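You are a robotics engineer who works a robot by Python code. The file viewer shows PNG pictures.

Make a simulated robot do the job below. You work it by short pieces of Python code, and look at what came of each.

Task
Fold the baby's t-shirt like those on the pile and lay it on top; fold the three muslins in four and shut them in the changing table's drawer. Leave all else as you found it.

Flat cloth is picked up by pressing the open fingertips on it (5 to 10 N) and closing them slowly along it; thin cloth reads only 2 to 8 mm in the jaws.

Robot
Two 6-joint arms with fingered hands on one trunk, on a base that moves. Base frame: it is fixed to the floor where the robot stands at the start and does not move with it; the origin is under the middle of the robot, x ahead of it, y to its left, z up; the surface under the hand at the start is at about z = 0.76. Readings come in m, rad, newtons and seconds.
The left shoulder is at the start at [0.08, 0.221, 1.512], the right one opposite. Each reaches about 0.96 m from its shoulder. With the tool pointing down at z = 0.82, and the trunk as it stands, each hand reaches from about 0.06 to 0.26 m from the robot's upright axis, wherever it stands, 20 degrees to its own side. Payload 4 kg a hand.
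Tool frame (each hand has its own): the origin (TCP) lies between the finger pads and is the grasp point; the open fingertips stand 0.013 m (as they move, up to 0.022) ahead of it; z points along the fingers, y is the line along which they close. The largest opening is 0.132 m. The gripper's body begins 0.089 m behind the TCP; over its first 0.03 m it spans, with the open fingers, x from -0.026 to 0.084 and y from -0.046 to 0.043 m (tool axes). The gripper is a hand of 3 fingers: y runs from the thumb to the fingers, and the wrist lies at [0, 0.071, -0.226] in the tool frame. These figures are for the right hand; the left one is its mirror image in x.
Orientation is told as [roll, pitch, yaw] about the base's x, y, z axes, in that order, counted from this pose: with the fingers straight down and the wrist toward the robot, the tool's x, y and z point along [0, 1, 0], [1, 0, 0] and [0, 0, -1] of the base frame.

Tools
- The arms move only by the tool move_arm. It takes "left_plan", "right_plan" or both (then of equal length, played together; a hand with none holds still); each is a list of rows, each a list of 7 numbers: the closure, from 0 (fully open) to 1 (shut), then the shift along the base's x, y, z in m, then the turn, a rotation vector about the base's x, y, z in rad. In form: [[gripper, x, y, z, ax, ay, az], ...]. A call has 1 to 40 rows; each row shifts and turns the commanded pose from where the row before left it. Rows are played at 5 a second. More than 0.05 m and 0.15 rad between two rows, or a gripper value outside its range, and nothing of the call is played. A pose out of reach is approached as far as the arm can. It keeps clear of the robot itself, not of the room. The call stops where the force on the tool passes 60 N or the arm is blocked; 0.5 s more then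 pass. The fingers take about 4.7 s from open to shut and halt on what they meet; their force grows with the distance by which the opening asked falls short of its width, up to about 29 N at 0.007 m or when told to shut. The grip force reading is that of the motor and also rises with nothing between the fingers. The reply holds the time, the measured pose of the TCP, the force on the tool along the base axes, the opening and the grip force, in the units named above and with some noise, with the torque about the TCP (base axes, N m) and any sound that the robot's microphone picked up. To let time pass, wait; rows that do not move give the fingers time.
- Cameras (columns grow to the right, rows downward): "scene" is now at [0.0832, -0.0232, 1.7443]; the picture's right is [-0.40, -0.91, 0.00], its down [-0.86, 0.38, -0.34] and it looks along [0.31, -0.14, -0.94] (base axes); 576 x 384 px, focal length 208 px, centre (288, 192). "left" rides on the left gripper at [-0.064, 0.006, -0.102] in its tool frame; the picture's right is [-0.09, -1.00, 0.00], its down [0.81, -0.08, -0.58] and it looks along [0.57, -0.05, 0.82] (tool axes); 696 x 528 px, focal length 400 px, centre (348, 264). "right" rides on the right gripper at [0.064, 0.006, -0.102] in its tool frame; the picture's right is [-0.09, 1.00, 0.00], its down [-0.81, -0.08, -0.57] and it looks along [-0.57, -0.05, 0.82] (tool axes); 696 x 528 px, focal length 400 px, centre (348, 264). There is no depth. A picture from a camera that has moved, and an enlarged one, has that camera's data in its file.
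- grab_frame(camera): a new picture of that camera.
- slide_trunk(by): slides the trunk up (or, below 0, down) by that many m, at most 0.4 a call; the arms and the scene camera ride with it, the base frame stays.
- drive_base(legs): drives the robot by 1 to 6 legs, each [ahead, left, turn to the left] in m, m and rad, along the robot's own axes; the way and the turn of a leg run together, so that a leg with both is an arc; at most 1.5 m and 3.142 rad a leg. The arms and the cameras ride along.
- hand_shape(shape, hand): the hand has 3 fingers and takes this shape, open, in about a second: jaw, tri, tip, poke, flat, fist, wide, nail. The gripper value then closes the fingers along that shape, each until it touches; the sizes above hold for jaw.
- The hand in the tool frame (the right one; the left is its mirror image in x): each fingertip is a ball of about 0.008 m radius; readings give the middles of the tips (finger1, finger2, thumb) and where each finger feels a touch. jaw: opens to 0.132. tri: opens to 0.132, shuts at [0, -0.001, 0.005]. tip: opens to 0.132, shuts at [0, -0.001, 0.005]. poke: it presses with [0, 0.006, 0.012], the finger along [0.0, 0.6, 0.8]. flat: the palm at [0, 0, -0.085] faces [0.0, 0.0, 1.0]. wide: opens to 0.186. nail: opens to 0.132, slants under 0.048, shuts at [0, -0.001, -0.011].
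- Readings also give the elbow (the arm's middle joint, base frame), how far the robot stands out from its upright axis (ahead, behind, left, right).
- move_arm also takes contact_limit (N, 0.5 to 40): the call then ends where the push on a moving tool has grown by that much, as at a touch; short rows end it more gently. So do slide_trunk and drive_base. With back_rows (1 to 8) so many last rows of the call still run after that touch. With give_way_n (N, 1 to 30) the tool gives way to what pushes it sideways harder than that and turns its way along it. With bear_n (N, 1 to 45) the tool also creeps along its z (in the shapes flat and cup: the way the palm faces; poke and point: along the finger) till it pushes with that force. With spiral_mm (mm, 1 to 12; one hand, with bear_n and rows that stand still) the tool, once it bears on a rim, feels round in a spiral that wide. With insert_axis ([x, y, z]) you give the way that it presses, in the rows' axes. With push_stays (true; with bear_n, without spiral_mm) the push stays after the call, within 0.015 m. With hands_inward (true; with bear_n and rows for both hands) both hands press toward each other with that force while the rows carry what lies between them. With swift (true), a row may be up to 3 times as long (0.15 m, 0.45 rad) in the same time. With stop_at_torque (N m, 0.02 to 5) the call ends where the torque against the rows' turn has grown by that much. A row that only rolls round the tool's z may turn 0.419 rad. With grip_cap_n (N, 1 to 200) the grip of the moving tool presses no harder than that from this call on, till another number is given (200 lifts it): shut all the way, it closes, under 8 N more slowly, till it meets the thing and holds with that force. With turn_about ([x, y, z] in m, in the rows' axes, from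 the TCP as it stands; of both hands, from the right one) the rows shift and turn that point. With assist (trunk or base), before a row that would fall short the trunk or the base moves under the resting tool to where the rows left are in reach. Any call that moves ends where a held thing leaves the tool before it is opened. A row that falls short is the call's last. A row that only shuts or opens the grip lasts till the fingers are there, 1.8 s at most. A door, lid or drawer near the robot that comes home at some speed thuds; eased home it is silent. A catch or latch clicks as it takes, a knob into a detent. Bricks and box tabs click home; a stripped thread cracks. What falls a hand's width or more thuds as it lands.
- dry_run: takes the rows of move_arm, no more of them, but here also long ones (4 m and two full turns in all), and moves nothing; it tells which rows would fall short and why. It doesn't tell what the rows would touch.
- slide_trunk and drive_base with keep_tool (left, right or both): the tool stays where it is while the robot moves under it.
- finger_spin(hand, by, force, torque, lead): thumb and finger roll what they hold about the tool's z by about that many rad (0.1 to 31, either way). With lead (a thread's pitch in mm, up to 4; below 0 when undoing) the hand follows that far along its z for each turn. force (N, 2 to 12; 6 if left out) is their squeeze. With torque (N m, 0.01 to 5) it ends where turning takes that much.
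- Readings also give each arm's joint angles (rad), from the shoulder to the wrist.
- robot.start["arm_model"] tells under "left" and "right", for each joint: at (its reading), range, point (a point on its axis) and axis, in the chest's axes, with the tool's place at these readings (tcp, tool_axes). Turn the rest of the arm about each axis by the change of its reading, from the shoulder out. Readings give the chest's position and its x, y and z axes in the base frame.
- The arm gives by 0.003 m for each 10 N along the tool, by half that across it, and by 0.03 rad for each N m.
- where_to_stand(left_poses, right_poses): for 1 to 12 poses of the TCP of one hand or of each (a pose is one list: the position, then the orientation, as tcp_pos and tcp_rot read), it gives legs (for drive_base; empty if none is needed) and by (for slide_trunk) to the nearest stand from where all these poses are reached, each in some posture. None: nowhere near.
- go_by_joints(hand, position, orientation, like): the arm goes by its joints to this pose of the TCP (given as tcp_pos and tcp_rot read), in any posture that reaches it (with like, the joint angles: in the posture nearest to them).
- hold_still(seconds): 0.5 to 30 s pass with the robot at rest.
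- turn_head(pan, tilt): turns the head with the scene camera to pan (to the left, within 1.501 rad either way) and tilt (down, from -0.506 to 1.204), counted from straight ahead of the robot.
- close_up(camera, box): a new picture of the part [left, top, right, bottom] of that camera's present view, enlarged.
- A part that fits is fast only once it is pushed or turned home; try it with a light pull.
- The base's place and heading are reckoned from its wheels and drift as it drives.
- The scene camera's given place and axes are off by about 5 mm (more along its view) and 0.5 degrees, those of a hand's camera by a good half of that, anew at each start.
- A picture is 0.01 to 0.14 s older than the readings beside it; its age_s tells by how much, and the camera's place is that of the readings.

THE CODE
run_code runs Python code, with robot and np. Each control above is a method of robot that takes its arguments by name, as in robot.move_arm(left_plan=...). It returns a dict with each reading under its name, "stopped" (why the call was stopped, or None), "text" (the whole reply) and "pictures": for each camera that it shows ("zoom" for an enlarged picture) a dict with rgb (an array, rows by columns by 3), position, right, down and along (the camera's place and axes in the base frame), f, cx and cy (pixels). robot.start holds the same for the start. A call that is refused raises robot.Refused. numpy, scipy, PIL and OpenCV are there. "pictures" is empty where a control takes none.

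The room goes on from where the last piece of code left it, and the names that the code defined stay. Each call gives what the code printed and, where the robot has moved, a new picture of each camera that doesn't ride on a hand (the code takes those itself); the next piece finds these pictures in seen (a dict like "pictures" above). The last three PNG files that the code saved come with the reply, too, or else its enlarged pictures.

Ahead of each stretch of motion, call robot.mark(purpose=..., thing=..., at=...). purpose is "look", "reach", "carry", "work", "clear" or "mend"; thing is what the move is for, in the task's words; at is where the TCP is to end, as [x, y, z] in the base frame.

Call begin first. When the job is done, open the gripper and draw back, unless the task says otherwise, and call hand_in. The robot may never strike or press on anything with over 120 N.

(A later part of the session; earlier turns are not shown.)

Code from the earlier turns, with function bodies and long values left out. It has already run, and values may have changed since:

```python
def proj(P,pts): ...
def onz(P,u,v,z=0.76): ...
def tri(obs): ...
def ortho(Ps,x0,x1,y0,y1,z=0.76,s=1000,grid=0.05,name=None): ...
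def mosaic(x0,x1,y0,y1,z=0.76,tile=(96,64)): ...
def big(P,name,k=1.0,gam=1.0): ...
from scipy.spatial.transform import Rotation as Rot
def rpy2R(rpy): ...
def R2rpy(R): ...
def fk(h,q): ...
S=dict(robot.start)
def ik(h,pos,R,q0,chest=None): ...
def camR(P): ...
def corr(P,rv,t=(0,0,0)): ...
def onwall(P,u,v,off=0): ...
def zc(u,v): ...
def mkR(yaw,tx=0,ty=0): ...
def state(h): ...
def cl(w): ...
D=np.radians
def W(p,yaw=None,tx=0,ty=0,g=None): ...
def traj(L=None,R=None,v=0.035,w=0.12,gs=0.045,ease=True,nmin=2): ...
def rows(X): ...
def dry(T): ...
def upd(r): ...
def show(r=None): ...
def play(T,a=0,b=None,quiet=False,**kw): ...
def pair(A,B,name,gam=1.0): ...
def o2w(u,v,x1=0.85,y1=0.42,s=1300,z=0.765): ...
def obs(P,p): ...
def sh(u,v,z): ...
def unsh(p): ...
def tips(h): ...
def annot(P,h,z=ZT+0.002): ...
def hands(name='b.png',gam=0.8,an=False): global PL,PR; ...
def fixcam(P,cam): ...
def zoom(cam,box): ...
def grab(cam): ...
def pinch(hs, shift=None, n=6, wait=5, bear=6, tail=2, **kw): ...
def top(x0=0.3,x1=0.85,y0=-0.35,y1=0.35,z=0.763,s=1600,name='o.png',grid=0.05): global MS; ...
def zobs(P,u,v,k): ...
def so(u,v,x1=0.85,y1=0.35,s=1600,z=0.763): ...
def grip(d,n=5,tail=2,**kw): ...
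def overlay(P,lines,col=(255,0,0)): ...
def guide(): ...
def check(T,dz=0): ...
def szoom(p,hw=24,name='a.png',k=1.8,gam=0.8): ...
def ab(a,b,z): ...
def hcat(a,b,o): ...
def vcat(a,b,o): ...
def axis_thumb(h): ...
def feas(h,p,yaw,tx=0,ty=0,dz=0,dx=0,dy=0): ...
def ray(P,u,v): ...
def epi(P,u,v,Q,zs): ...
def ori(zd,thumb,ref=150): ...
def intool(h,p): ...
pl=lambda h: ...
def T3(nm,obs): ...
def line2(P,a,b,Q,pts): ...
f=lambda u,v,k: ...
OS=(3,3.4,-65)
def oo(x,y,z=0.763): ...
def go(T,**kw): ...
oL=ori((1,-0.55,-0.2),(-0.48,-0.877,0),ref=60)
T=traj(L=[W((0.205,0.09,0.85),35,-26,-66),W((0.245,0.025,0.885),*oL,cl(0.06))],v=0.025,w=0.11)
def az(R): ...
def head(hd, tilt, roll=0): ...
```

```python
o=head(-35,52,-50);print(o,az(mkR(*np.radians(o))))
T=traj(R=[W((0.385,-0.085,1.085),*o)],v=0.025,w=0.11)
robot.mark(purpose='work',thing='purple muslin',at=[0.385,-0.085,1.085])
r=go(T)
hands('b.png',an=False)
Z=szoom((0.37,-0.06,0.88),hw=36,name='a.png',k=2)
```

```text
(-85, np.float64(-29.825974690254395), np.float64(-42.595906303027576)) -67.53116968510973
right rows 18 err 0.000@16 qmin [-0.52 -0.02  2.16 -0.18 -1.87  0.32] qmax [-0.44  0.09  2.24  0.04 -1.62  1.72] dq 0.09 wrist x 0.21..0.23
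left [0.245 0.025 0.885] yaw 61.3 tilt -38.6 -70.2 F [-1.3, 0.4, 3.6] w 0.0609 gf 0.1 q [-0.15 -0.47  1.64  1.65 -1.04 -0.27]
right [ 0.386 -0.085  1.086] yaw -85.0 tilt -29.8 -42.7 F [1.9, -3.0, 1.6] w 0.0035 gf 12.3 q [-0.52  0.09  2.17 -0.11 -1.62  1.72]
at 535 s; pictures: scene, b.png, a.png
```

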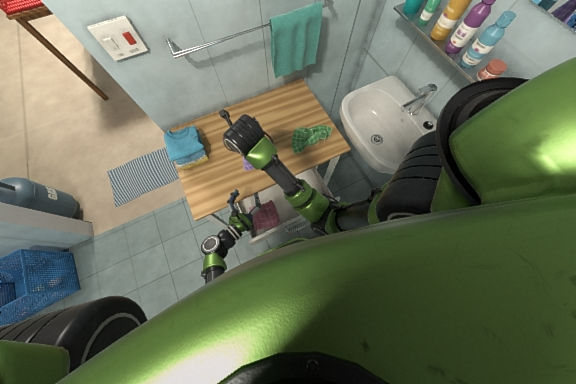

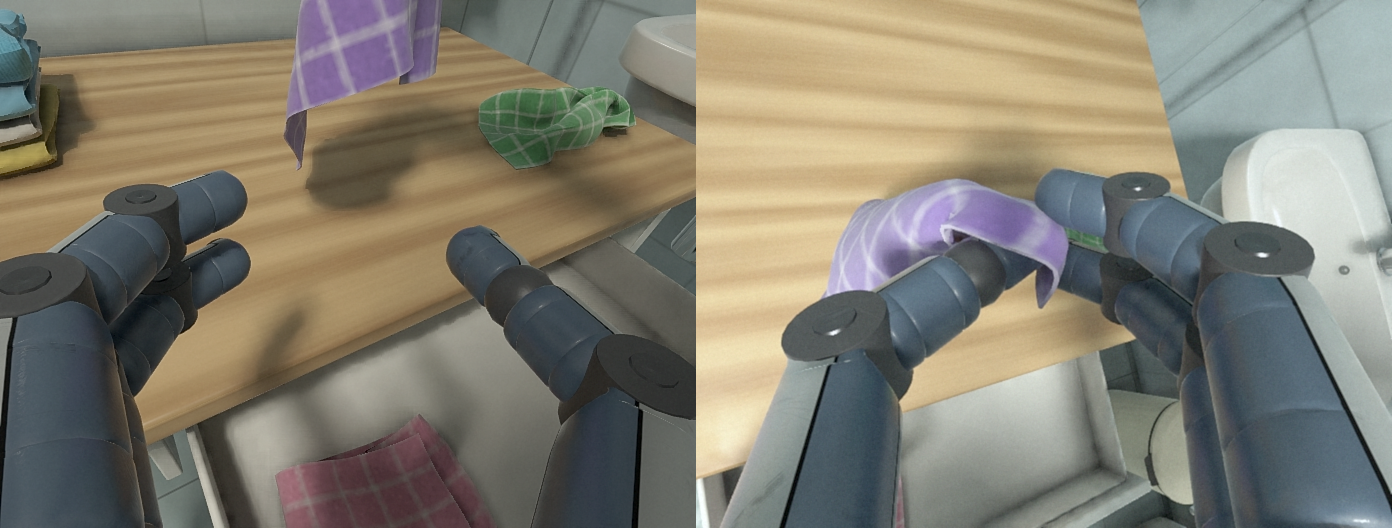

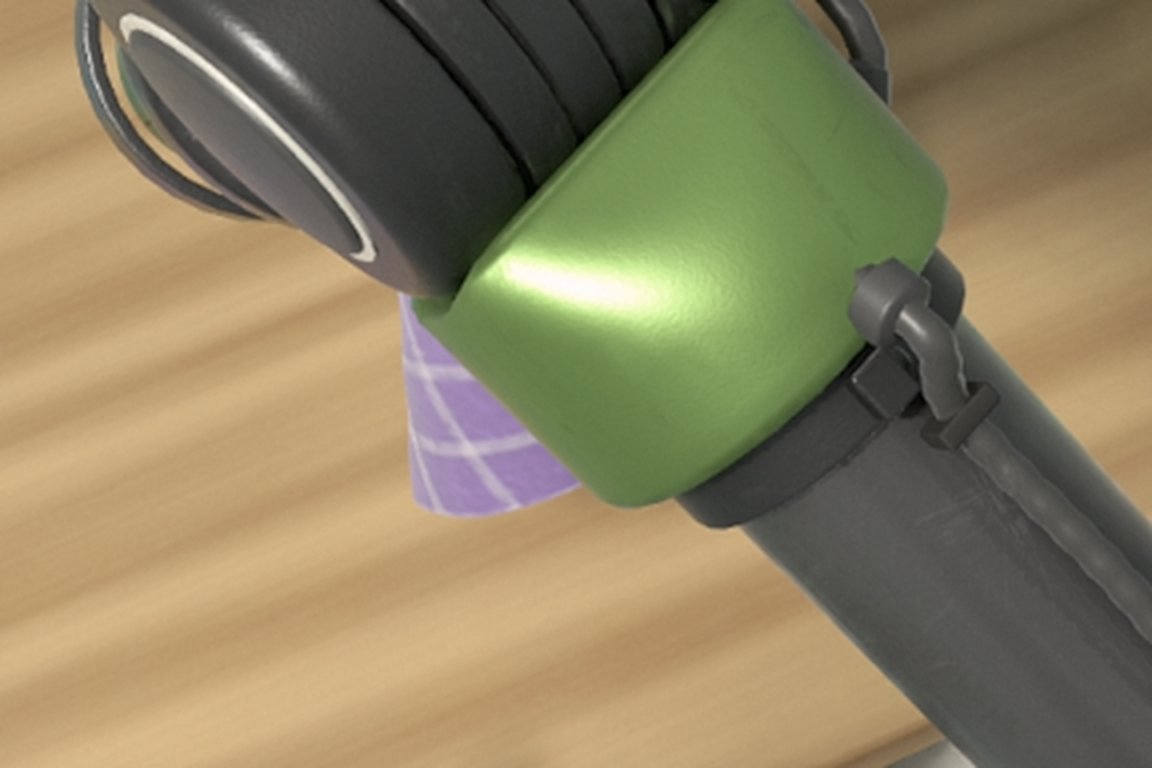

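```python
Zl=zoom('left',[265,0,465,175]);big(Zl,'c.png',1.7,0.8)
print(Zl['position'])
```

```text
[0.173 0.074 0.967]
at 535 s; pictures: c.png
```

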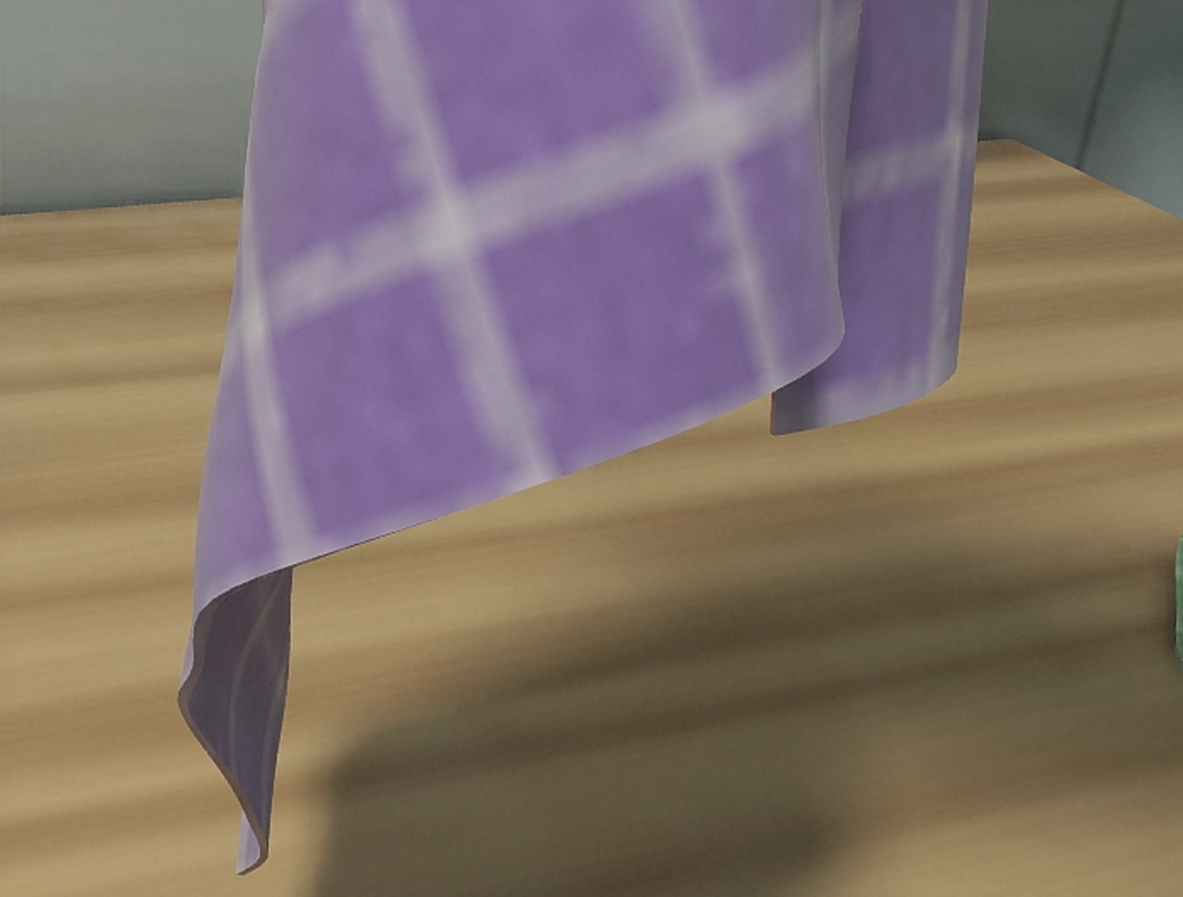

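```python
for p in ((0.40,-0.07,1.10),(0.40,-0.11,1.10),(0.42,-0.09,1.12)):
  for hd,tilt,roll in ((-60,48,-90),(-55,45,-95),(-65,55,-85),(-50,42,-100),(-60,50,-80)):
    o=head(hd,tilt,roll);T=traj(R=[W(p,*o)],v=0.025,w=0.11);print(p,(hd,tilt,roll),end=' ');check(T)
for p in ((0.28,-0.07,0.88),(0.37,-0.07,0.91)):
  for hd,tilt in ((0,115),(10,115),(0,125),(-10,120)):
    o=head(hd,tilt,0);T=traj(L=[W(p,*o)],v=0.025,w=0.11);print(p,(hd,tilt),end=' ');check(T);dry(T)
```

```text
(0.4, -0.07, 1.1) (-60, 48, -90) right rows 13 err 0.000@7 qmin [-0.66  0.1   1.94 -0.72 -1.62  1.72] qmax [-0.52  0.24  2.16 -0.1  -1.4   2.78] dq 0.10 wrist x 0.23..0.25
(0.4, -0.07, 1.1) (-55, 45, -95) right rows 13 err 0.000@7 qmin [-0.64  0.1   2.   -0.66 -1.62  1.72] qmax [-0.52  0.21  2.16 -0.1  -1.36  2.79] dq 0.10 wrist x 0.23..0.25
(0.4, -0.07, 1.1) (-65, 55, -85) right rows 14 err 0.000@10 qmin [-0.7   0.1   1.85 -0.84 -1.62  1.72] qmax [-0.52  0.26  2.16 -0.1  -1.42  2.76] dq 0.09 wrist x 0.23..0.26
(0.4, -0.07, 1.1) (-50, 42, -100) right rows 13 err 0.000@13 qmin [-0.61  0.1   2.04 -0.59 -1.62  1.72] qmax [-0.52  0.18  2.16 -0.1  -1.33  2.81] dq 0.10 wrist x 0.23..0.24
(0.4, -0.07, 1.1) (-60, 50, -80) right rows 12 err 0.000@10 qmin [-0.65  0.1   1.94 -0.64 -1.62  1.72] qmax [-0.52  0.24  2.16 -0.1  -1.45  2.6 ] dq 0.09 wrist x 0.23..0.26
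(0.4, -0.11, 1.1) (-60, 48, -90) right rows 13 err 0.000@8 qmin [-0.58  0.1   2.02 -0.66 -1.62  1.72] qmax [-0.52  0.18  2.16 -0.1  -1.38  2.71] dq 0.09 wrist x 0.23..0.26
(0.4, -0.11, 1.1) (-55, 45, -95) right rows 13 err 0.000@7 qmin [-0.56  0.1   2.07 -0.59 -1.62  1.72] qmax [-0.51  0.16  2.16 -0.1  -1.34  2.73] dq 0.10 wrist x 0.23..0.25
(0.4, -0.11, 1.1) (-65, 55, -85) right rows 14 err 0.000@11 qmin [-0.62  0.1   1.93 -0.79 -1.62  1.72] qmax [-0.52  0.21  2.16 -0.1  -1.39  2.7 ] dq 0.08 wrist x 0.23..0.26
(0.4, -0.11, 1.1) (-50, 42, -100) right rows 13 err 0.000@7 qmin [-0.53  0.09  2.11 -0.52 -1.62  1.72] qmax [-0.5   0.13  2.17 -0.1  -1.31  2.74] dq 0.10 wrist x 0.23..0.24
(0.4, -0.11, 1.1) (-60, 50, -80) right rows 12 err 0.000@10 qmin [-0.58  0.1   2.02 -0.58 -1.62  1.72] qmax [-0.52  0.19  2.16 -0.1  -1.43  2.54] dq 0.08 wrist x 0.23..0.26
(0.42, -0.09, 1.12) (-60, 48, -90) right rows 13 err 0.000@12 qmin [-0.6   0.1   1.95 -0.67 -1.62  1.72] qmax [-0.52  0.28  2.16 -0.1  -1.41  2.7 ] dq 0.09 wrist x 0.23..0.27
(0.42, -0.09, 1.12) (-55, 45, -95) right rows 13 err 0.000@8 qmin [-0.57  0.1   2.01 -0.6  -1.62  1.72] qmax [-0.52  0.25  2.16 -0.1  -1.37  2.72] dq 0.09 wrist x 0.23..0.27
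(0.42, -0.09, 1.12) (-65, 55, -85) right rows 14 err 0.000@11 qmin [-0.64  0.1   1.87 -0.8  -1.62  1.72] qmax [-0.52  0.3   2.16 -0.1  -1.42  2.69] dq 0.08 wrist x 0.23..0.28
(0.42, -0.09, 1.12) (-50, 42, -100) right rows 13 err 0.000@7 qmin [-0.55  0.1   2.05 -0.53 -1.62  1.72] qmax [-0.51  0.23  2.16 -0.1  -1.35  2.74] dq 0.10 wrist x 0.23..0.26
(0.42, -0.09, 1.12) (-60, 50, -80) right rows 12 err 0.000@10 qmin [-0.59  0.1   1.96 -0.59 -1.62  1.72] qmax [-0.52  0.28  2.16 -0.1  -1.46  2.53] dq 0.08 wrist x 0.23..0.28
(0.28, -0.07, 0.88) (0, 115) left rows 16 err 0.000@7 qmin [-1.15 -0.47  0.95  0.78 -1.05 -1.05] qmax [-0.15  0.04  1.66  1.88  1.08  0.17] dq 1.16 wrist x 0.04..0.08
left hand would fall short: row 8, 9, 10, 11, 12, 13, 14, 15 (row 8: the arm can't take that pose from this posture; short by 0.007 m and 0.122 rad; another posture of the arm reaches the last pose; with assist the robot looks for a place from which the rows are in reach)
left fingertips at the last pose, as now bent (base frame): [[0.268, -0.082, 0.918], [0.268, -0.058, 0.918], [0.3, -0.07, 0.847]]
(0.28, -0.07, 0.88) (10, 115) left rows 17 err 0.000@6 qmin [-1.19 -0.48  0.78 -1.47 -1.26 -0.38] qmax [-0.15  0.17  1.69  1.65 -0.12  2.15] dq 1.68 wrist x 0.04..0.08
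left hand would fall short: row 7, 8, 9, 10, 11, 12 (row 7: the arm can't take that pose from this posture; short by 0.006 m and 0.105 rad; another posture of the arm reaches the last pose; with assist the robot looks for a place from which the rows are in reach)
left fingertips at the last pose, as now bent (base frame): [[0.27, -0.085, 0.918], [0.266, -0.061, 0.918], [0.299, -0.067, 0.847]]
(0.28, -0.07, 0.88) (0, 125) left rows 17 err 0.186@17 qmin [-0.75 -0.47  1.24  1.65 -1.05 -2.93] qmax [-0.15 -0.24  1.64  2.86 -0.05 -0.26] dq 0.73 wrist x 0.05..0.12
left hand would fall short: row 8, 9, 10, 11, 12, 13, 14, 15, 16 (row 8: the arm can't take that pose from this posture; short by 0.006 m and 0.105 rad; another posture of the arm reaches the last pose; with assist the robot looks for a place from which the rows are in reach)
left fingertips at the last pose, as now bent (base frame): [[0.261, -0.083, 0.915], [0.261, -0.059, 0.915], [0.305, -0.071, 0.851]]
(0.28, -0.07, 0.88) (-10, 120) left rows 16 err 0.139@16 qmin [-0.74 -0.46  1.29  1.65 -1.05 -2.88] qmax [-0.15 -0.25  1.64  2.86 -0.08 -0.26] dq 0.73 wrist x 0.06..0.12
left hand would fall short: row 9, 10, 11, 12, 13, 14, 15 (row 9: the arm can't take that pose from this posture; short by 0.006 m and 0.105 rad; another posture of the arm reaches the last pose; with assist the robot looks for a place from which the rows are in reach)
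left fingertips at the last pose, as now bent (base frame): [[0.263, -0.079, 0.917], [0.268, -0.056, 0.917], [0.303, -0.074, 0.849]]
(0.37, -0.07, 0.91) (0, 115) left rows 16 err 0.000@16 qmin [-0.92 -0.46  0.97 -1.63 -1.05 -0.42] qmax [-0.15  0.11  1.66  1.65 -0.11  1.99] dq 1.03 wrist x 0.08..0.14
left hand would fall short: row 9, 10 (row 9: the arm can't take that pose from this posture; short by 0.009 m and 0.105 rad; another posture of the arm reaches the last pose; with assist the robot looks for a place from which the rows are in reach)
left fingertips at the last pose, as now bent (base frame): [[0.358, -0.082, 0.948], [0.358, -0.058, 0.948], [0.39, -0.07, 0.876]]
(0.37, -0.07, 0.91) (10, 115) left rows 17 err 0.000@8 qmin [-0.98 -0.47  0.8  -1.54 -1.08 -0.33] qmax [-0.15  0.23  1.69  1.65 -0.16  2.04] dq 0.80 wrist x 0.08..0.14
every row is in reach
left fingertips at the last pose, as now bent (base frame): [[0.36, -0.085, 0.948], [0.356, -0.061, 0.948], [0.389, -0.067, 0.877]]
(0.37, -0.07, 0.91) (0, 125) left rows 17 err 0.000@8 qmin [-0.9  -0.46  0.61  1.17 -1.05 -1.46] qmax [-0.15  0.26  1.65  2.29  1.02 -0.26] dq 0.93 wrist x 0.08..0.15
left hand would fall short: row 9, 10, 11, 12, 13, 14, 15, 16, 17 (row 9: the arm can't take that pose from this posture; short by 0.01 m and 0.122 rad; another posture of the arm reaches the last pose; with assist the robot looks for a place from which the rows are in reach)
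left fingertips at the last pose, as now bent (base frame): [[0.351, -0.083, 0.945], [0.351, -0.059, 0.945], [0.395, -0.071, 0.881]]
(0.37, -0.07, 0.91) (-10, 120) left rows 16 err 0.000@16 qmin [-0.83 -0.46  0.94  1.07 -1.05 -1.31] qmax [-0.15  0.07  1.64  1.97  0.72 -0.26] dq 0.90 wrist x 0.08..0.14
left hand would fall short: row 10, 11, 12, 13, 14, 15 (row 10: the arm can't take that pose from this posture; short by 0.009 m and 0.105 rad; another posture of the arm reaches the last pose; with assist the robot looks for a place from which the rows are in reach)
left fingertips at the last pose, as now bent (base frame): [[0.353, -0.079, 0.946], [0.357, -0.056, 0.947], [0.392, -0.074, 0.878]]
at 535 s; pictures: scene
```

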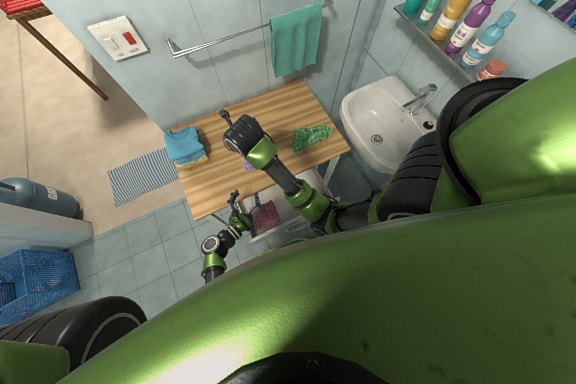

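```python
for zt in (1.22,1.27):
  for hd,tilt,roll in ((-60,52,-90),(-62,58,-90)):
    o=head(hd,tilt,roll);T=traj(R=[W((0.42,-0.08,zt),*o)],v=0.025,w=0.11);print(zt,(hd,tilt,roll),end=' ');check(T)
  for hd,tilt,roll in ((5,115,0),(5,115,20),(5,125,15)):
    o=head(hd,tilt,roll);T=traj(L=[W((0.26,-0.02,zt-0.26),*head(-12,90,50)),W((0.29,-0.07,zt-0.235),*o),W((0.39,-0.07,zt-0.195),*o)],v=0.025,w=0.11);print(zt,(hd,tilt,roll),end=' ');check(T);dry(T)
```

```text
1.22 (-60, 52, -90) right rows 13 err 0.000@11 qmin [-0.64  0.1   2.02 -0.73 -1.62  1.72] qmax [-0.52  0.44  2.16 -0.1  -1.57  2.54] dq 0.08 wrist x 0.23..0.27
1.22 (-62, 58, -90) right rows 14 err 0.000@12 qmin [-0.67  0.1   1.97 -0.85 -1.62  1.72] qmax [-0.52  0.42  2.16 -0.1  -1.52  2.55] dq 0.08 wrist x 0.23..0.27
1.22 (5, 115, 0) left rows 24 err 0.000@16 qmin [-1.16 -0.52  1.41 -1.37 -1.2  -0.27] qmax [-0.15  0.05  1.91  1.65 -0.26  1.76] dq 0.55 wrist x 0.04..0.16
every row is in reach
left fingertips at the last pose, as now bent (base frame): [[0.379, -0.083, 1.062], [0.377, -0.059, 1.062], [0.41, -0.068, 0.991]]
1.22 (5, 115, 20) left rows 20 err 0.000@5 qmin [-1.13 -0.53  1.46 -1.45 -1.05 -0.27] qmax [-0.15 -0.    1.91  1.65 -0.28  2.03] dq 0.63 wrist x 0.04..0.16
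every row is in reach
left fingertips at the last pose, as now bent (base frame): [[0.377, -0.069, 1.064], [0.379, -0.047, 1.057], [0.41, -0.082, 0.994]]
1.22 (5, 125, 15) left rows 22 err 0.000@5 qmin [-1.13 -0.52  1.27 -1.71 -1.05 -0.27] qmax [-0.15  0.06  1.91  1.65 -0.28  2.16] dq 0.59 wrist x 0.04..0.17
every row is in reach
left fingertips at the last pose, as now bent (base frame): [[0.371, -0.073, 1.061], [0.373, -0.05, 1.056], [0.416, -0.078, 0.996]]
1.27 (-60, 52, -90) right rows 13 err 0.000@11 qmin [-0.64  0.1   2.04 -0.74 -1.67  1.72] qmax [-0.52  0.54  2.18 -0.1  -1.62  2.46] dq 0.08 wrist x 0.23..0.27
1.27 (-62, 58, -90) right rows 14 err 0.000@12 qmin [-0.67  0.1   2.   -0.85 -1.64  1.72] qmax [-0.52  0.51  2.17 -0.1  -1.6   2.46] dq 0.07 wrist x 0.23..0.27
1.27 (5, 115, 0) left rows 24 err 0.000@5 qmin [-1.16 -0.55  1.58 -1.32 -1.23 -0.26] qmax [-0.15  0.03  2.07  1.65 -0.39  1.6 ] dq 0.43 wrist x 0.04..0.16
every row is in reach
left fingertips at the last pose, as now bent (base frame): [[0.379, -0.083, 1.113], [0.377, -0.059, 1.113], [0.41, -0.068, 1.041]]
1.27 (5, 115, 20) left rows 20 err 0.000@13 qmin [-1.13 -0.55  1.63 -1.35 -1.05 -0.26] qmax [-0.15 -0.02  2.07  1.65 -0.4   1.85] dq 0.44 wrist x 0.04..0.16
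every row is in reach
left fingertips at the last pose, as now bent (base frame): [[0.377, -0.069, 1.114], [0.379, -0.047, 1.107], [0.41, -0.082, 1.044]]
1.27 (5, 125, 15) left rows 22 err 0.000@15 qmin [-1.13 -0.55  1.47 -1.61 -1.05 -0.26] qmax [-0.15  0.02  2.07  1.65 -0.41  1.97] dq 0.42 wrist x 0.04..0.17
every row is in reach
left fingertips at the last pose, as now bent (base frame): [[0.371, -0.073, 1.111], [0.373, -0.05, 1.106], [0.416, -0.078, 1.046]]
at 535 s; pictures: scene
```

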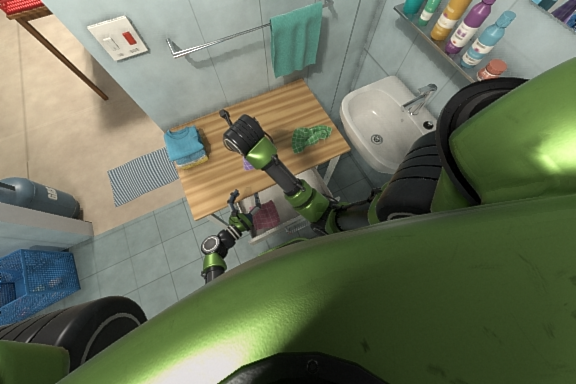

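```python
o=head(-64,52,-110)
T=traj(L=[W((0.265,-0.03,1.02),*head(-12,97,60))],R=[W((0.42,-0.08,1.27),*o)],v=0.025,w=0.10)
check(T);dry(T)
robot.mark(purpose='reach',thing='purple muslin',at=[0.265,-0.03,1.02])
r=go(T)
r=robot.hold_still(seconds=0.8);upd(r)
hands('b.png',an=False)
Z=szoom((0.40,-0.06,1.08),hw=44,name='a.png',k=2)
```

```text
left rows 19 err 0.000@11 qmin [-0.8  -0.52  1.64  0.07 -1.05 -0.31] qmax [-0.15 -0.46  1.98  1.65 -0.15  1.01] dq 0.34 wrist x 0.05..0.08
right rows 19 err 0.000@18 qmin [-0.67  0.1   1.96 -1.02 -1.62  1.72] qmax [-0.52  0.53  2.18 -0.1  -1.55  2.82] dq 0.07 wrist x 0.23..0.28
every row is in reach
left fingertips at the last pose, as now bent (base frame): [[0.272, -0.003, 1.051], [0.277, 0.008, 1.03], [0.264, -0.065, 1.002]]
right fingertips at the last pose, as now bent (base frame): [[0.415, -0.092, 1.275], [0.417, -0.075, 1.257], [0.425, -0.08, 1.27]]
left rows 19 err 0.000@11 qmin [-0.8  -0.52  1.64  0.07 -1.05 -0.31] qmax [-0.15 -0.46  1.98  1.65 -0.15  1.01] dq 0.34 wrist x 0.05..0.08
right rows 19 err 0.000@18 qmin [-0.67  0.1   1.96 -1.02 -1.62  1.72] qmax [-0.52  0.53  2.18 -0.1  -1.55  2.82] dq 0.07 wrist x 0.23..0.28
left [ 0.265 -0.03   1.021] yaw 47.9 tilt -20.5 -94.9 F [-1.0, -1.5, 3.6] w 0.0609 gf 0.1 q [-0.8  -0.49  1.98  0.1  -0.15  0.98]
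right [ 0.42  -0.08   1.269] yaw -174.0 tilt -46.8 -23.1 F [3.9, -3.4, 1.9] w 0.0012 gf 12.0 q [-0.68  0.53  1.97 -1.02 -1.55  2.82]
at 543 s; pictures: scene, b.png, a.png
```

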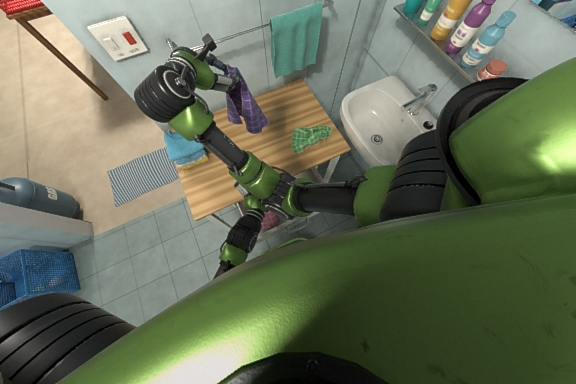

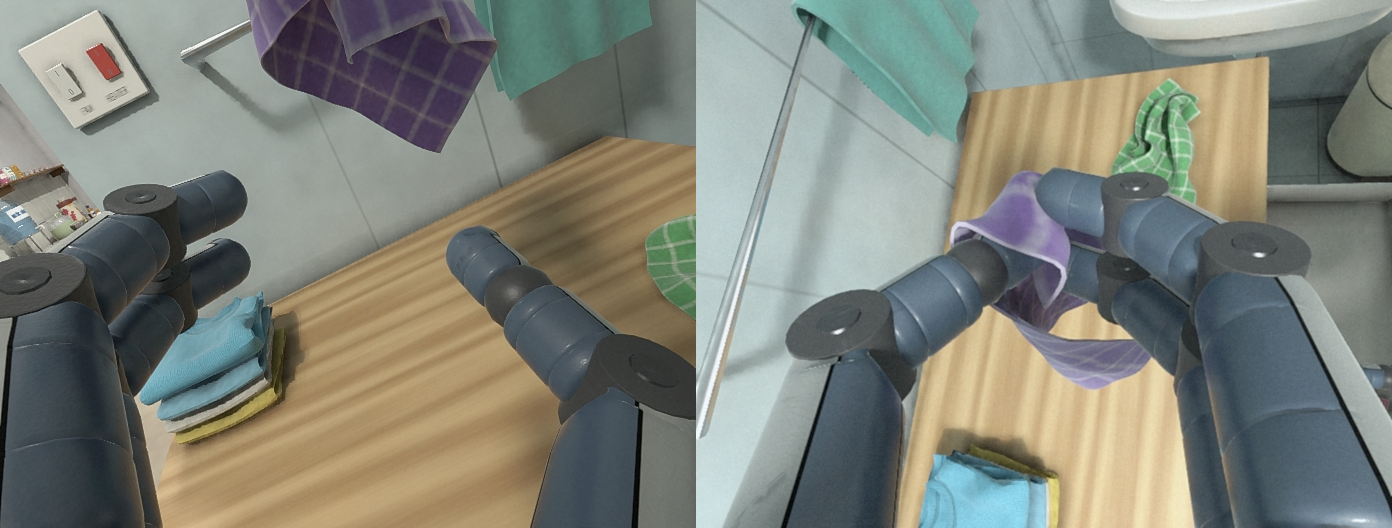

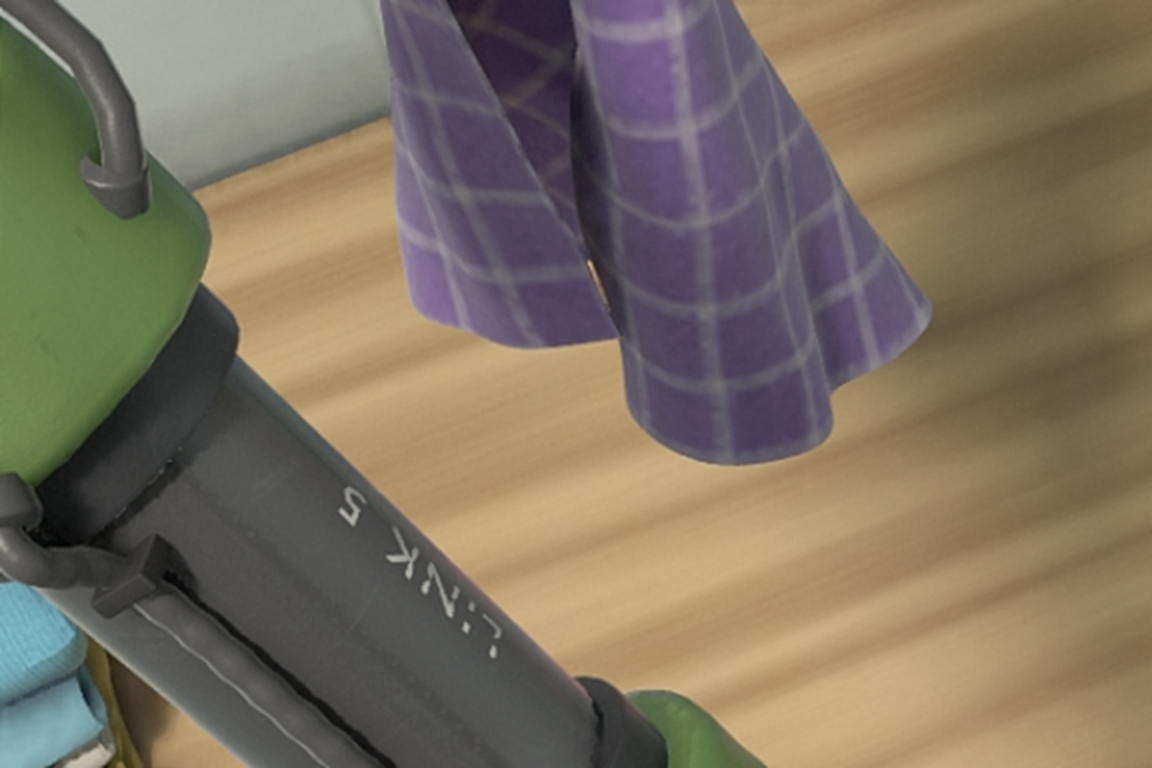

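```python
Zl=zoom('left',[235,0,515,180]);big(Zl,'c.png',1.8,0.55)
Z=szoom((0.41,-0.07,1.09),hw=26,name='a.png',k=2,gam=0.6)
print(Zl['position'],S['right_elbow'],S['left_elbow'])
```

```text
[ 0.156 -0.033  1.069] [0.091, -0.083, 1.137] [-0.18, 0.322, 1.093]
at 545 s; pictures: c.png, a.png
```

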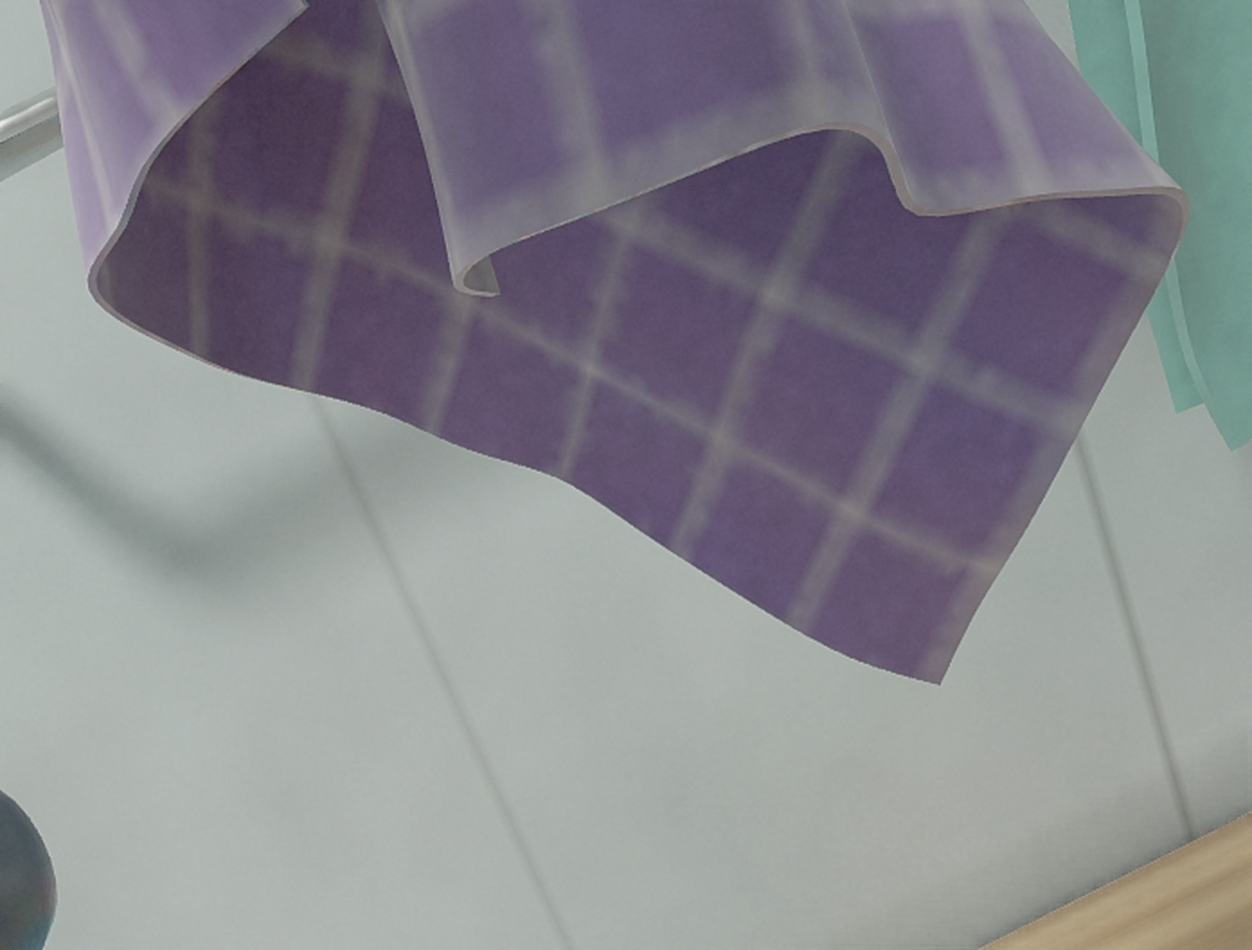

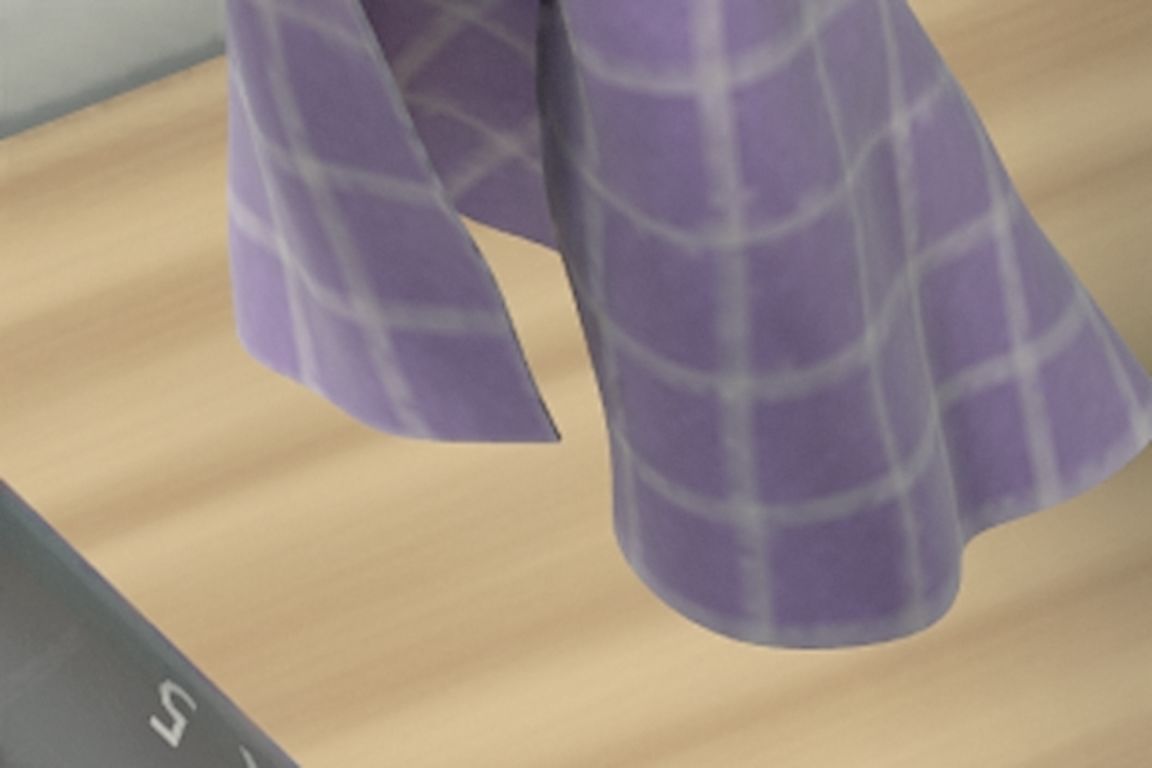

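```python
A=T3('A',[zobs(Zl,307,6,1.8),zobs(Z,560,440,2)])
A7=T3('l7',[zobs(Zl,178,118,1.8),zobs(Z,412,437,2)])
A6=T3('l6',[zobs(Zl,118,228,1.8),zobs(Z,310,388,2)])
Dl=T3('Dlobe',[zobs(Zl,610,203,1.8),zobs(Z,765,645,2)])
Dl2=T3('Dlobe left',[zobs(Zl,457,270,1.8),zobs(Z,622,550,2)])
Dl3=T3('Dlobe right',[zobs(Zl,825,128,1.8),zobs(Z,918,625,2)])
# crossing one check in from both edges: on the scene ray, 0.024 above the hem
d=ray(Z,372/2,315/2)
for t in np.arange(0.74,0.84,0.01):
    p=Z['position']+t*d;print(p.round(3),np.linalg.norm(p-A7).round(3),np.linalg.norm(p-A).round(3))
```

```text
A [ 0.395 -0.061  1.101] [0. 0.]
l7 [ 0.407 -0.042  1.099] [0.001 0.001]
l6 [ 0.427 -0.03   1.093] [0. 0.]
Dlobe [ 0.372 -0.08   1.069] [0. 0.]
Dlobe left [ 0.397 -0.066  1.07 ] [0. 0.]
Dlobe right [ 0.368 -0.104  1.066] [0. 0.]
[ 0.411 -0.042  1.121] 0.023 0.032
[ 0.418 -0.043  1.114] 0.018 0.032
[ 0.424 -0.043  1.106] 0.019 0.035
[ 0.431 -0.043  1.099] 0.024 0.04
[ 0.438 -0.043  1.091] 0.032 0.047
[ 0.444 -0.044  1.084] 0.04 0.055
[ 0.451 -0.044  1.076] 0.049 0.063
[ 0.458 -0.044  1.069] 0.059 0.072
[ 0.464 -0.044  1.061] 0.068 0.081
[ 0.471 -0.045  1.054] 0.078 0.091
at 545 s; pictures: none, as the robot has not moved
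```

```python
Gp=np.array([0.408,-0.044,1.121]);oG=head(5,118,40);w0=0.036
R_=mkR(*np.radians(oG));print(R_.T.round(2))
T=traj(L=[W((0.32,-0.04,1.045),*head(0,110,42),cl(0.045)),W(Gp+(-0.03,0.004,-0.047),*oG,cl(w0)),W(Gp+(0.002,0.004,-0.026),*oG,cl(w0))],v=0.016,w=0.07)
check(T);dry(T)
robot.mark(purpose='reach',thing='purple muslin',at=Gp.tolist())
r=go(T)
hands('b.png',an=False);print(tips('left'))
Z=szoom((0.41,-0.06,1.10),hw=30,name='a.png',k=2,gam=0.6)
```

```text
[[ 0.23  0.79 -0.57]
 [-0.41  0.61  0.68]
 [ 0.88  0.08  0.47]]
left rows 15 err 0.000@11 qmin [-0.9  -0.48  1.67 -1.48 -0.48  0.95] qmax [-0.72 -0.07  1.98  0.13 -0.15  2.12] dq 0.39 wrist x 0.06..0.18
every row is in reach
left fingertips at the last pose, as now bent (base frame): [[0.395, -0.026, 1.131], [0.401, -0.007, 1.117], [0.429, -0.064, 1.07]]
left rows 15 err 0.000@11 qmin [-0.9  -0.48  1.67 -1.48 -0.48  0.95] qmax [-0.72 -0.07  1.98  0.13 -0.15  2.12] dq 0.39 wrist x 0.06..0.18
left [ 0.41  -0.041  1.095] yaw 44.5 tilt 9.9 -117.4 F [-0.8, -2.9, 3.6] w 0.0368 gf 0.2 q [-0.73 -0.08  1.68 -1.3  -0.4   1.91]
right [ 0.42  -0.08   1.269] yaw -174.0 tilt -46.7 -23.1 F [4.2, -3.4, 2.0] w 0.0012 gf 11.8 q [-0.68  0.53  1.97 -1.02 -1.55  2.82]
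[[ 0.401 -0.034  1.121]
 [ 0.406 -0.015  1.108]
 [ 0.424 -0.058  1.078]]
at 549 s; pictures: scene, b.png, a.png
```

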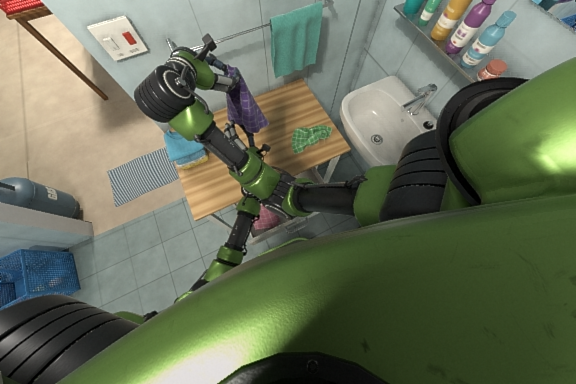

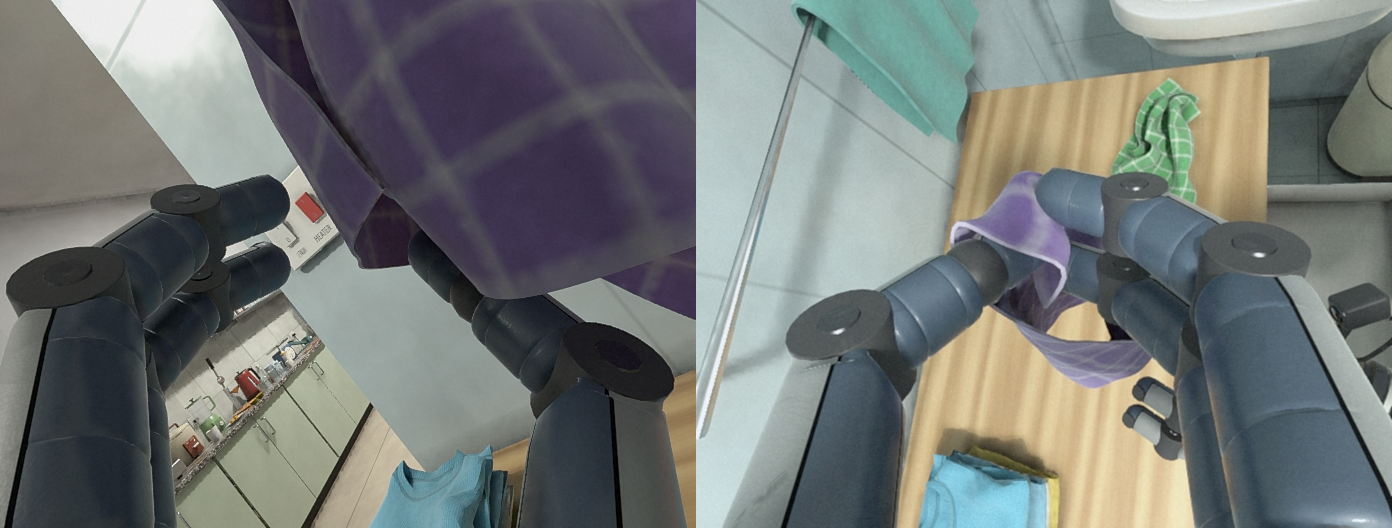

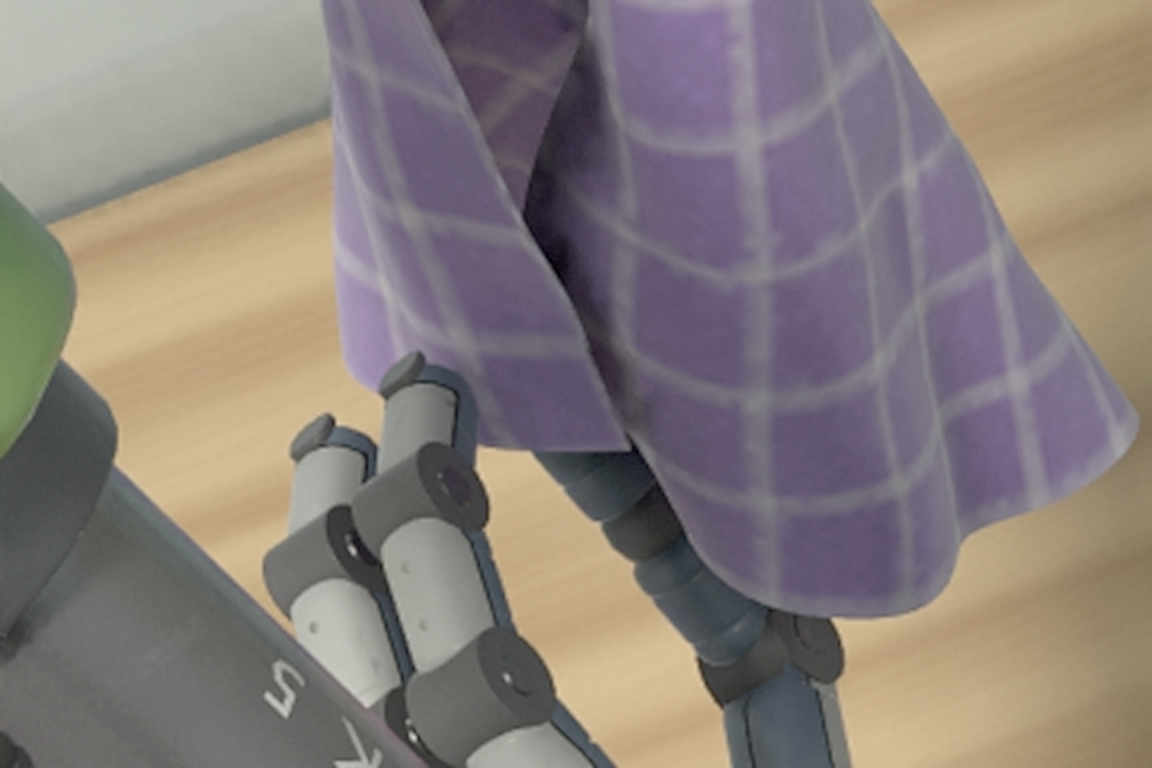

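```python
T=traj(L=[W(Gp+(0.002,0.001,-0.004),*oG,cl(0.028)),W(Gp+(0.002,0,0),*oG,1.0)],v=0.007,gs=0.04)
T['left']=np.vstack([T['left'],T['left'][-1],T['left'][-1]])
r=go(T)
hands('b.png',an=False);print(tips('left'))
Z=szoom((0.41,-0.06,1.11),hw=30,name='a.png',k=2,gam=0.6)
```

```text
left rows 13 err 0.000@6 qmin [-0.73 -0.08  1.68 -1.29 -0.43  1.75] qmax [-0.72 -0.07  1.75 -1.15 -0.4   1.9 ] dq 0.04 wrist x 0.18..0.18
left [ 0.41  -0.044  1.12 ] yaw 45.2 tilt 10.5 -117.7 F [-0.9, -2.4, 4.0] w 0.0043 gf 12.2 q [-0.73 -0.07  1.74 -1.17 -0.43  1.77]
right [ 0.42  -0.08   1.269] yaw -174.0 tilt -46.7 -23.1 F [4.0, -3.6, 1.8] w 0.0012 gf 12.5 q [-0.68  0.53  1.97 -1.02 -1.55  2.82]
[[ 0.407 -0.049  1.134]
 [ 0.413 -0.031  1.119]
 [ 0.415 -0.048  1.117]]
at 554 s; pictures: scene, b.png, a.png
```

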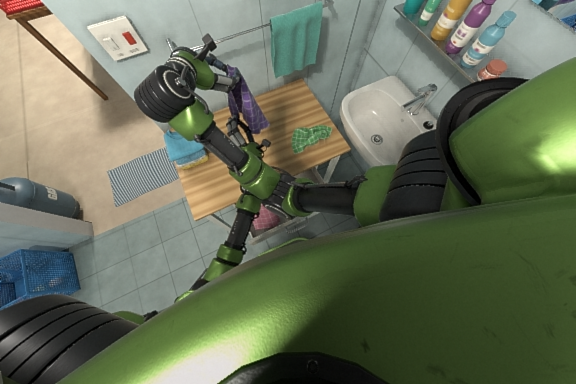

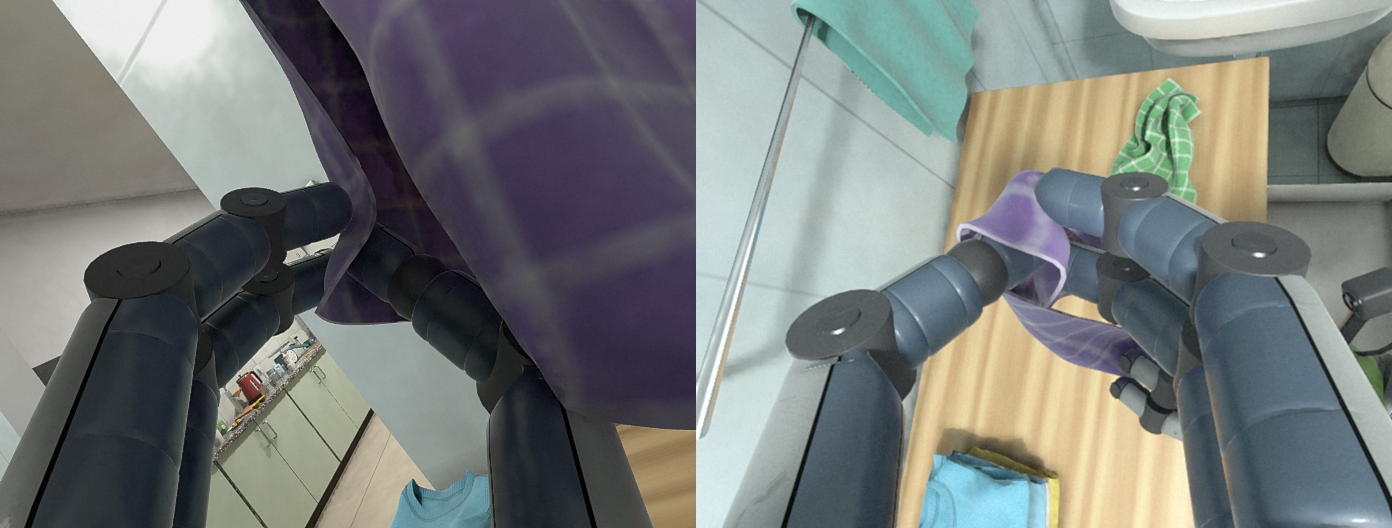

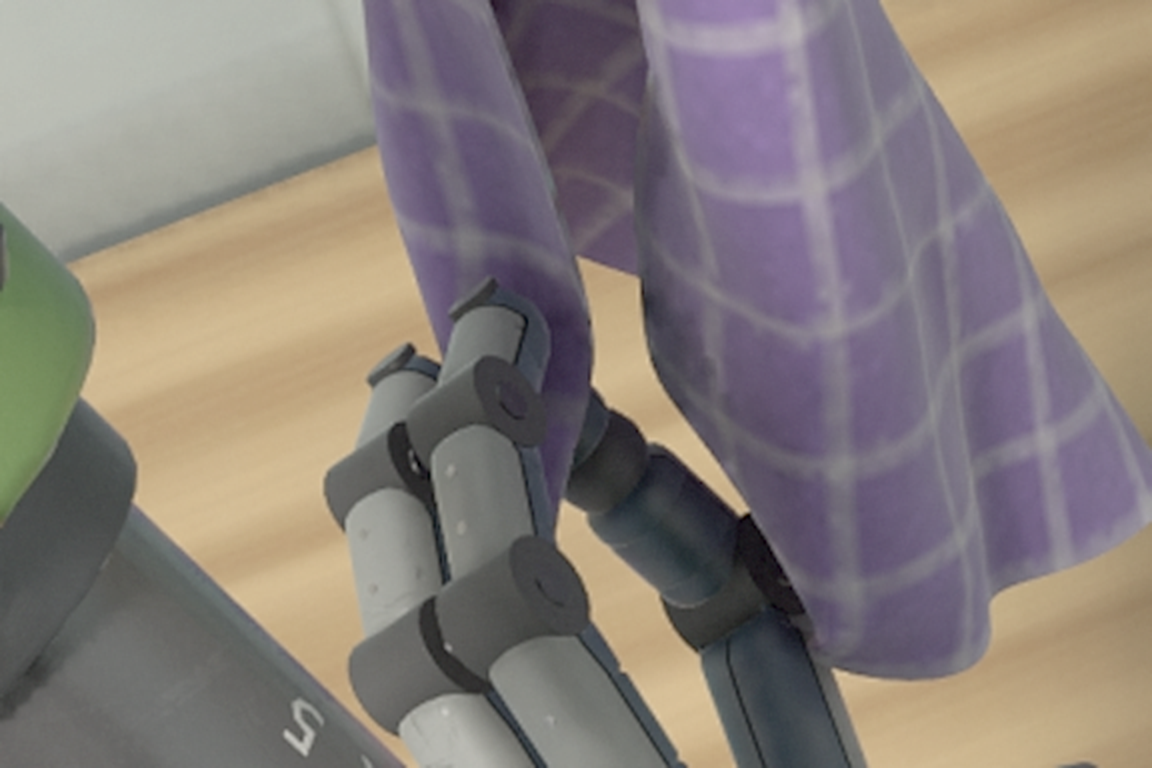

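```python
Rw=[W((0.40,-0.12,1.22),*head(-42,54,-72)),W((0.372,-0.15,1.14),*head(-18,57,-35)),W((0.338,-0.165,1.05),*head(3,60,0))]
Lw=[W((0.39,-0.012,1.095),*head(-3,98,27)),W((0.364,0.01,1.07),*head(-15,78,13)),W((0.328,0.021,1.05),*head(-30,60,0))]
T=traj(L=Lw,R=Rw,v=0.025,w=0.115)
print(np.linalg.norm(T['left'][:,:3]-T['right'][:,:3],axis=1).round(3))
check(T);dry(T)
robot.mark(purpose='work',thing='purple muslin',at=[0.338,-0.165,1.05])
r=go(T)
hands('b.png',an=False)
Z=szoom((0.34,-0.07,0.97),hw=55,name='a.png',k=2,gam=0.7)
```

```text
[0.154 0.154 0.155 0.156 0.157 0.158 0.16  0.161 0.162 0.163 0.165 0.166 0.167 0.168 0.169 0.17  0.171 0.172 0.173 0.173 0.174 0.175 0.176 0.177 0.178 0.179
 0.18  0.181 0.183 0.184 0.186 0.186]
left rows 31 err 0.000@30 qmin [-0.73 -0.21  1.74 -1.17 -1.82 -0.09] qmax [-0.41 -0.07  2.29  0.04 -0.43  1.77] dq 0.12 wrist x 0.16..0.19
right rows 31 err 0.000@23 qmin [-0.67 -0.21  1.97 -1.02 -1.95  0.11] qmax [-0.19  0.53  2.4   0.12 -1.55  2.82] dq 0.11 wrist x 0.18..0.28
every row is in reach
left fingertips at the last pose, as now bent (base frame): [[0.328, 0.007, 1.056], [0.34, 0.029, 1.054], [0.327, 0.022, 1.045]]
right fingertips at the last pose, as now bent (base frame): [[0.343, -0.153, 1.054], [0.343, -0.177, 1.052], [0.337, -0.165, 1.045]]
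left rows 31 err 0.000@30 qmin [-0.73 -0.21  1.74 -1.17 -1.82 -0.09] qmax [-0.41 -0.07  2.29  0.04 -0.43  1.77] dq 0.12 wrist x 0.16..0.19
right rows 31 err 0.000@23 qmin [-0.67 -0.21  1.97 -1.02 -1.95  0.11] qmax [-0.19  0.53  2.4   0.12 -1.55  2.82] dq 0.11 wrist x 0.18..0.28
left [0.328 0.021 1.051] yaw -29.7 tilt -30.1 -52.0 F [-0.7, 0.5, 2.3] w 0.0023 gf 12.2 q [-0.41 -0.13  2.29  0.04 -1.81 -0.09]
right [ 0.337 -0.165  1.05 ] yaw 2.8 tilt 2.9 -60.0 F [-1.6, -1.9, 1.2] w 0.0009 gf 12.2 q [-0.19 -0.22  2.37 -0.05 -1.81  0.12]
at 562 s; pictures: scene, b.png, a.png
```

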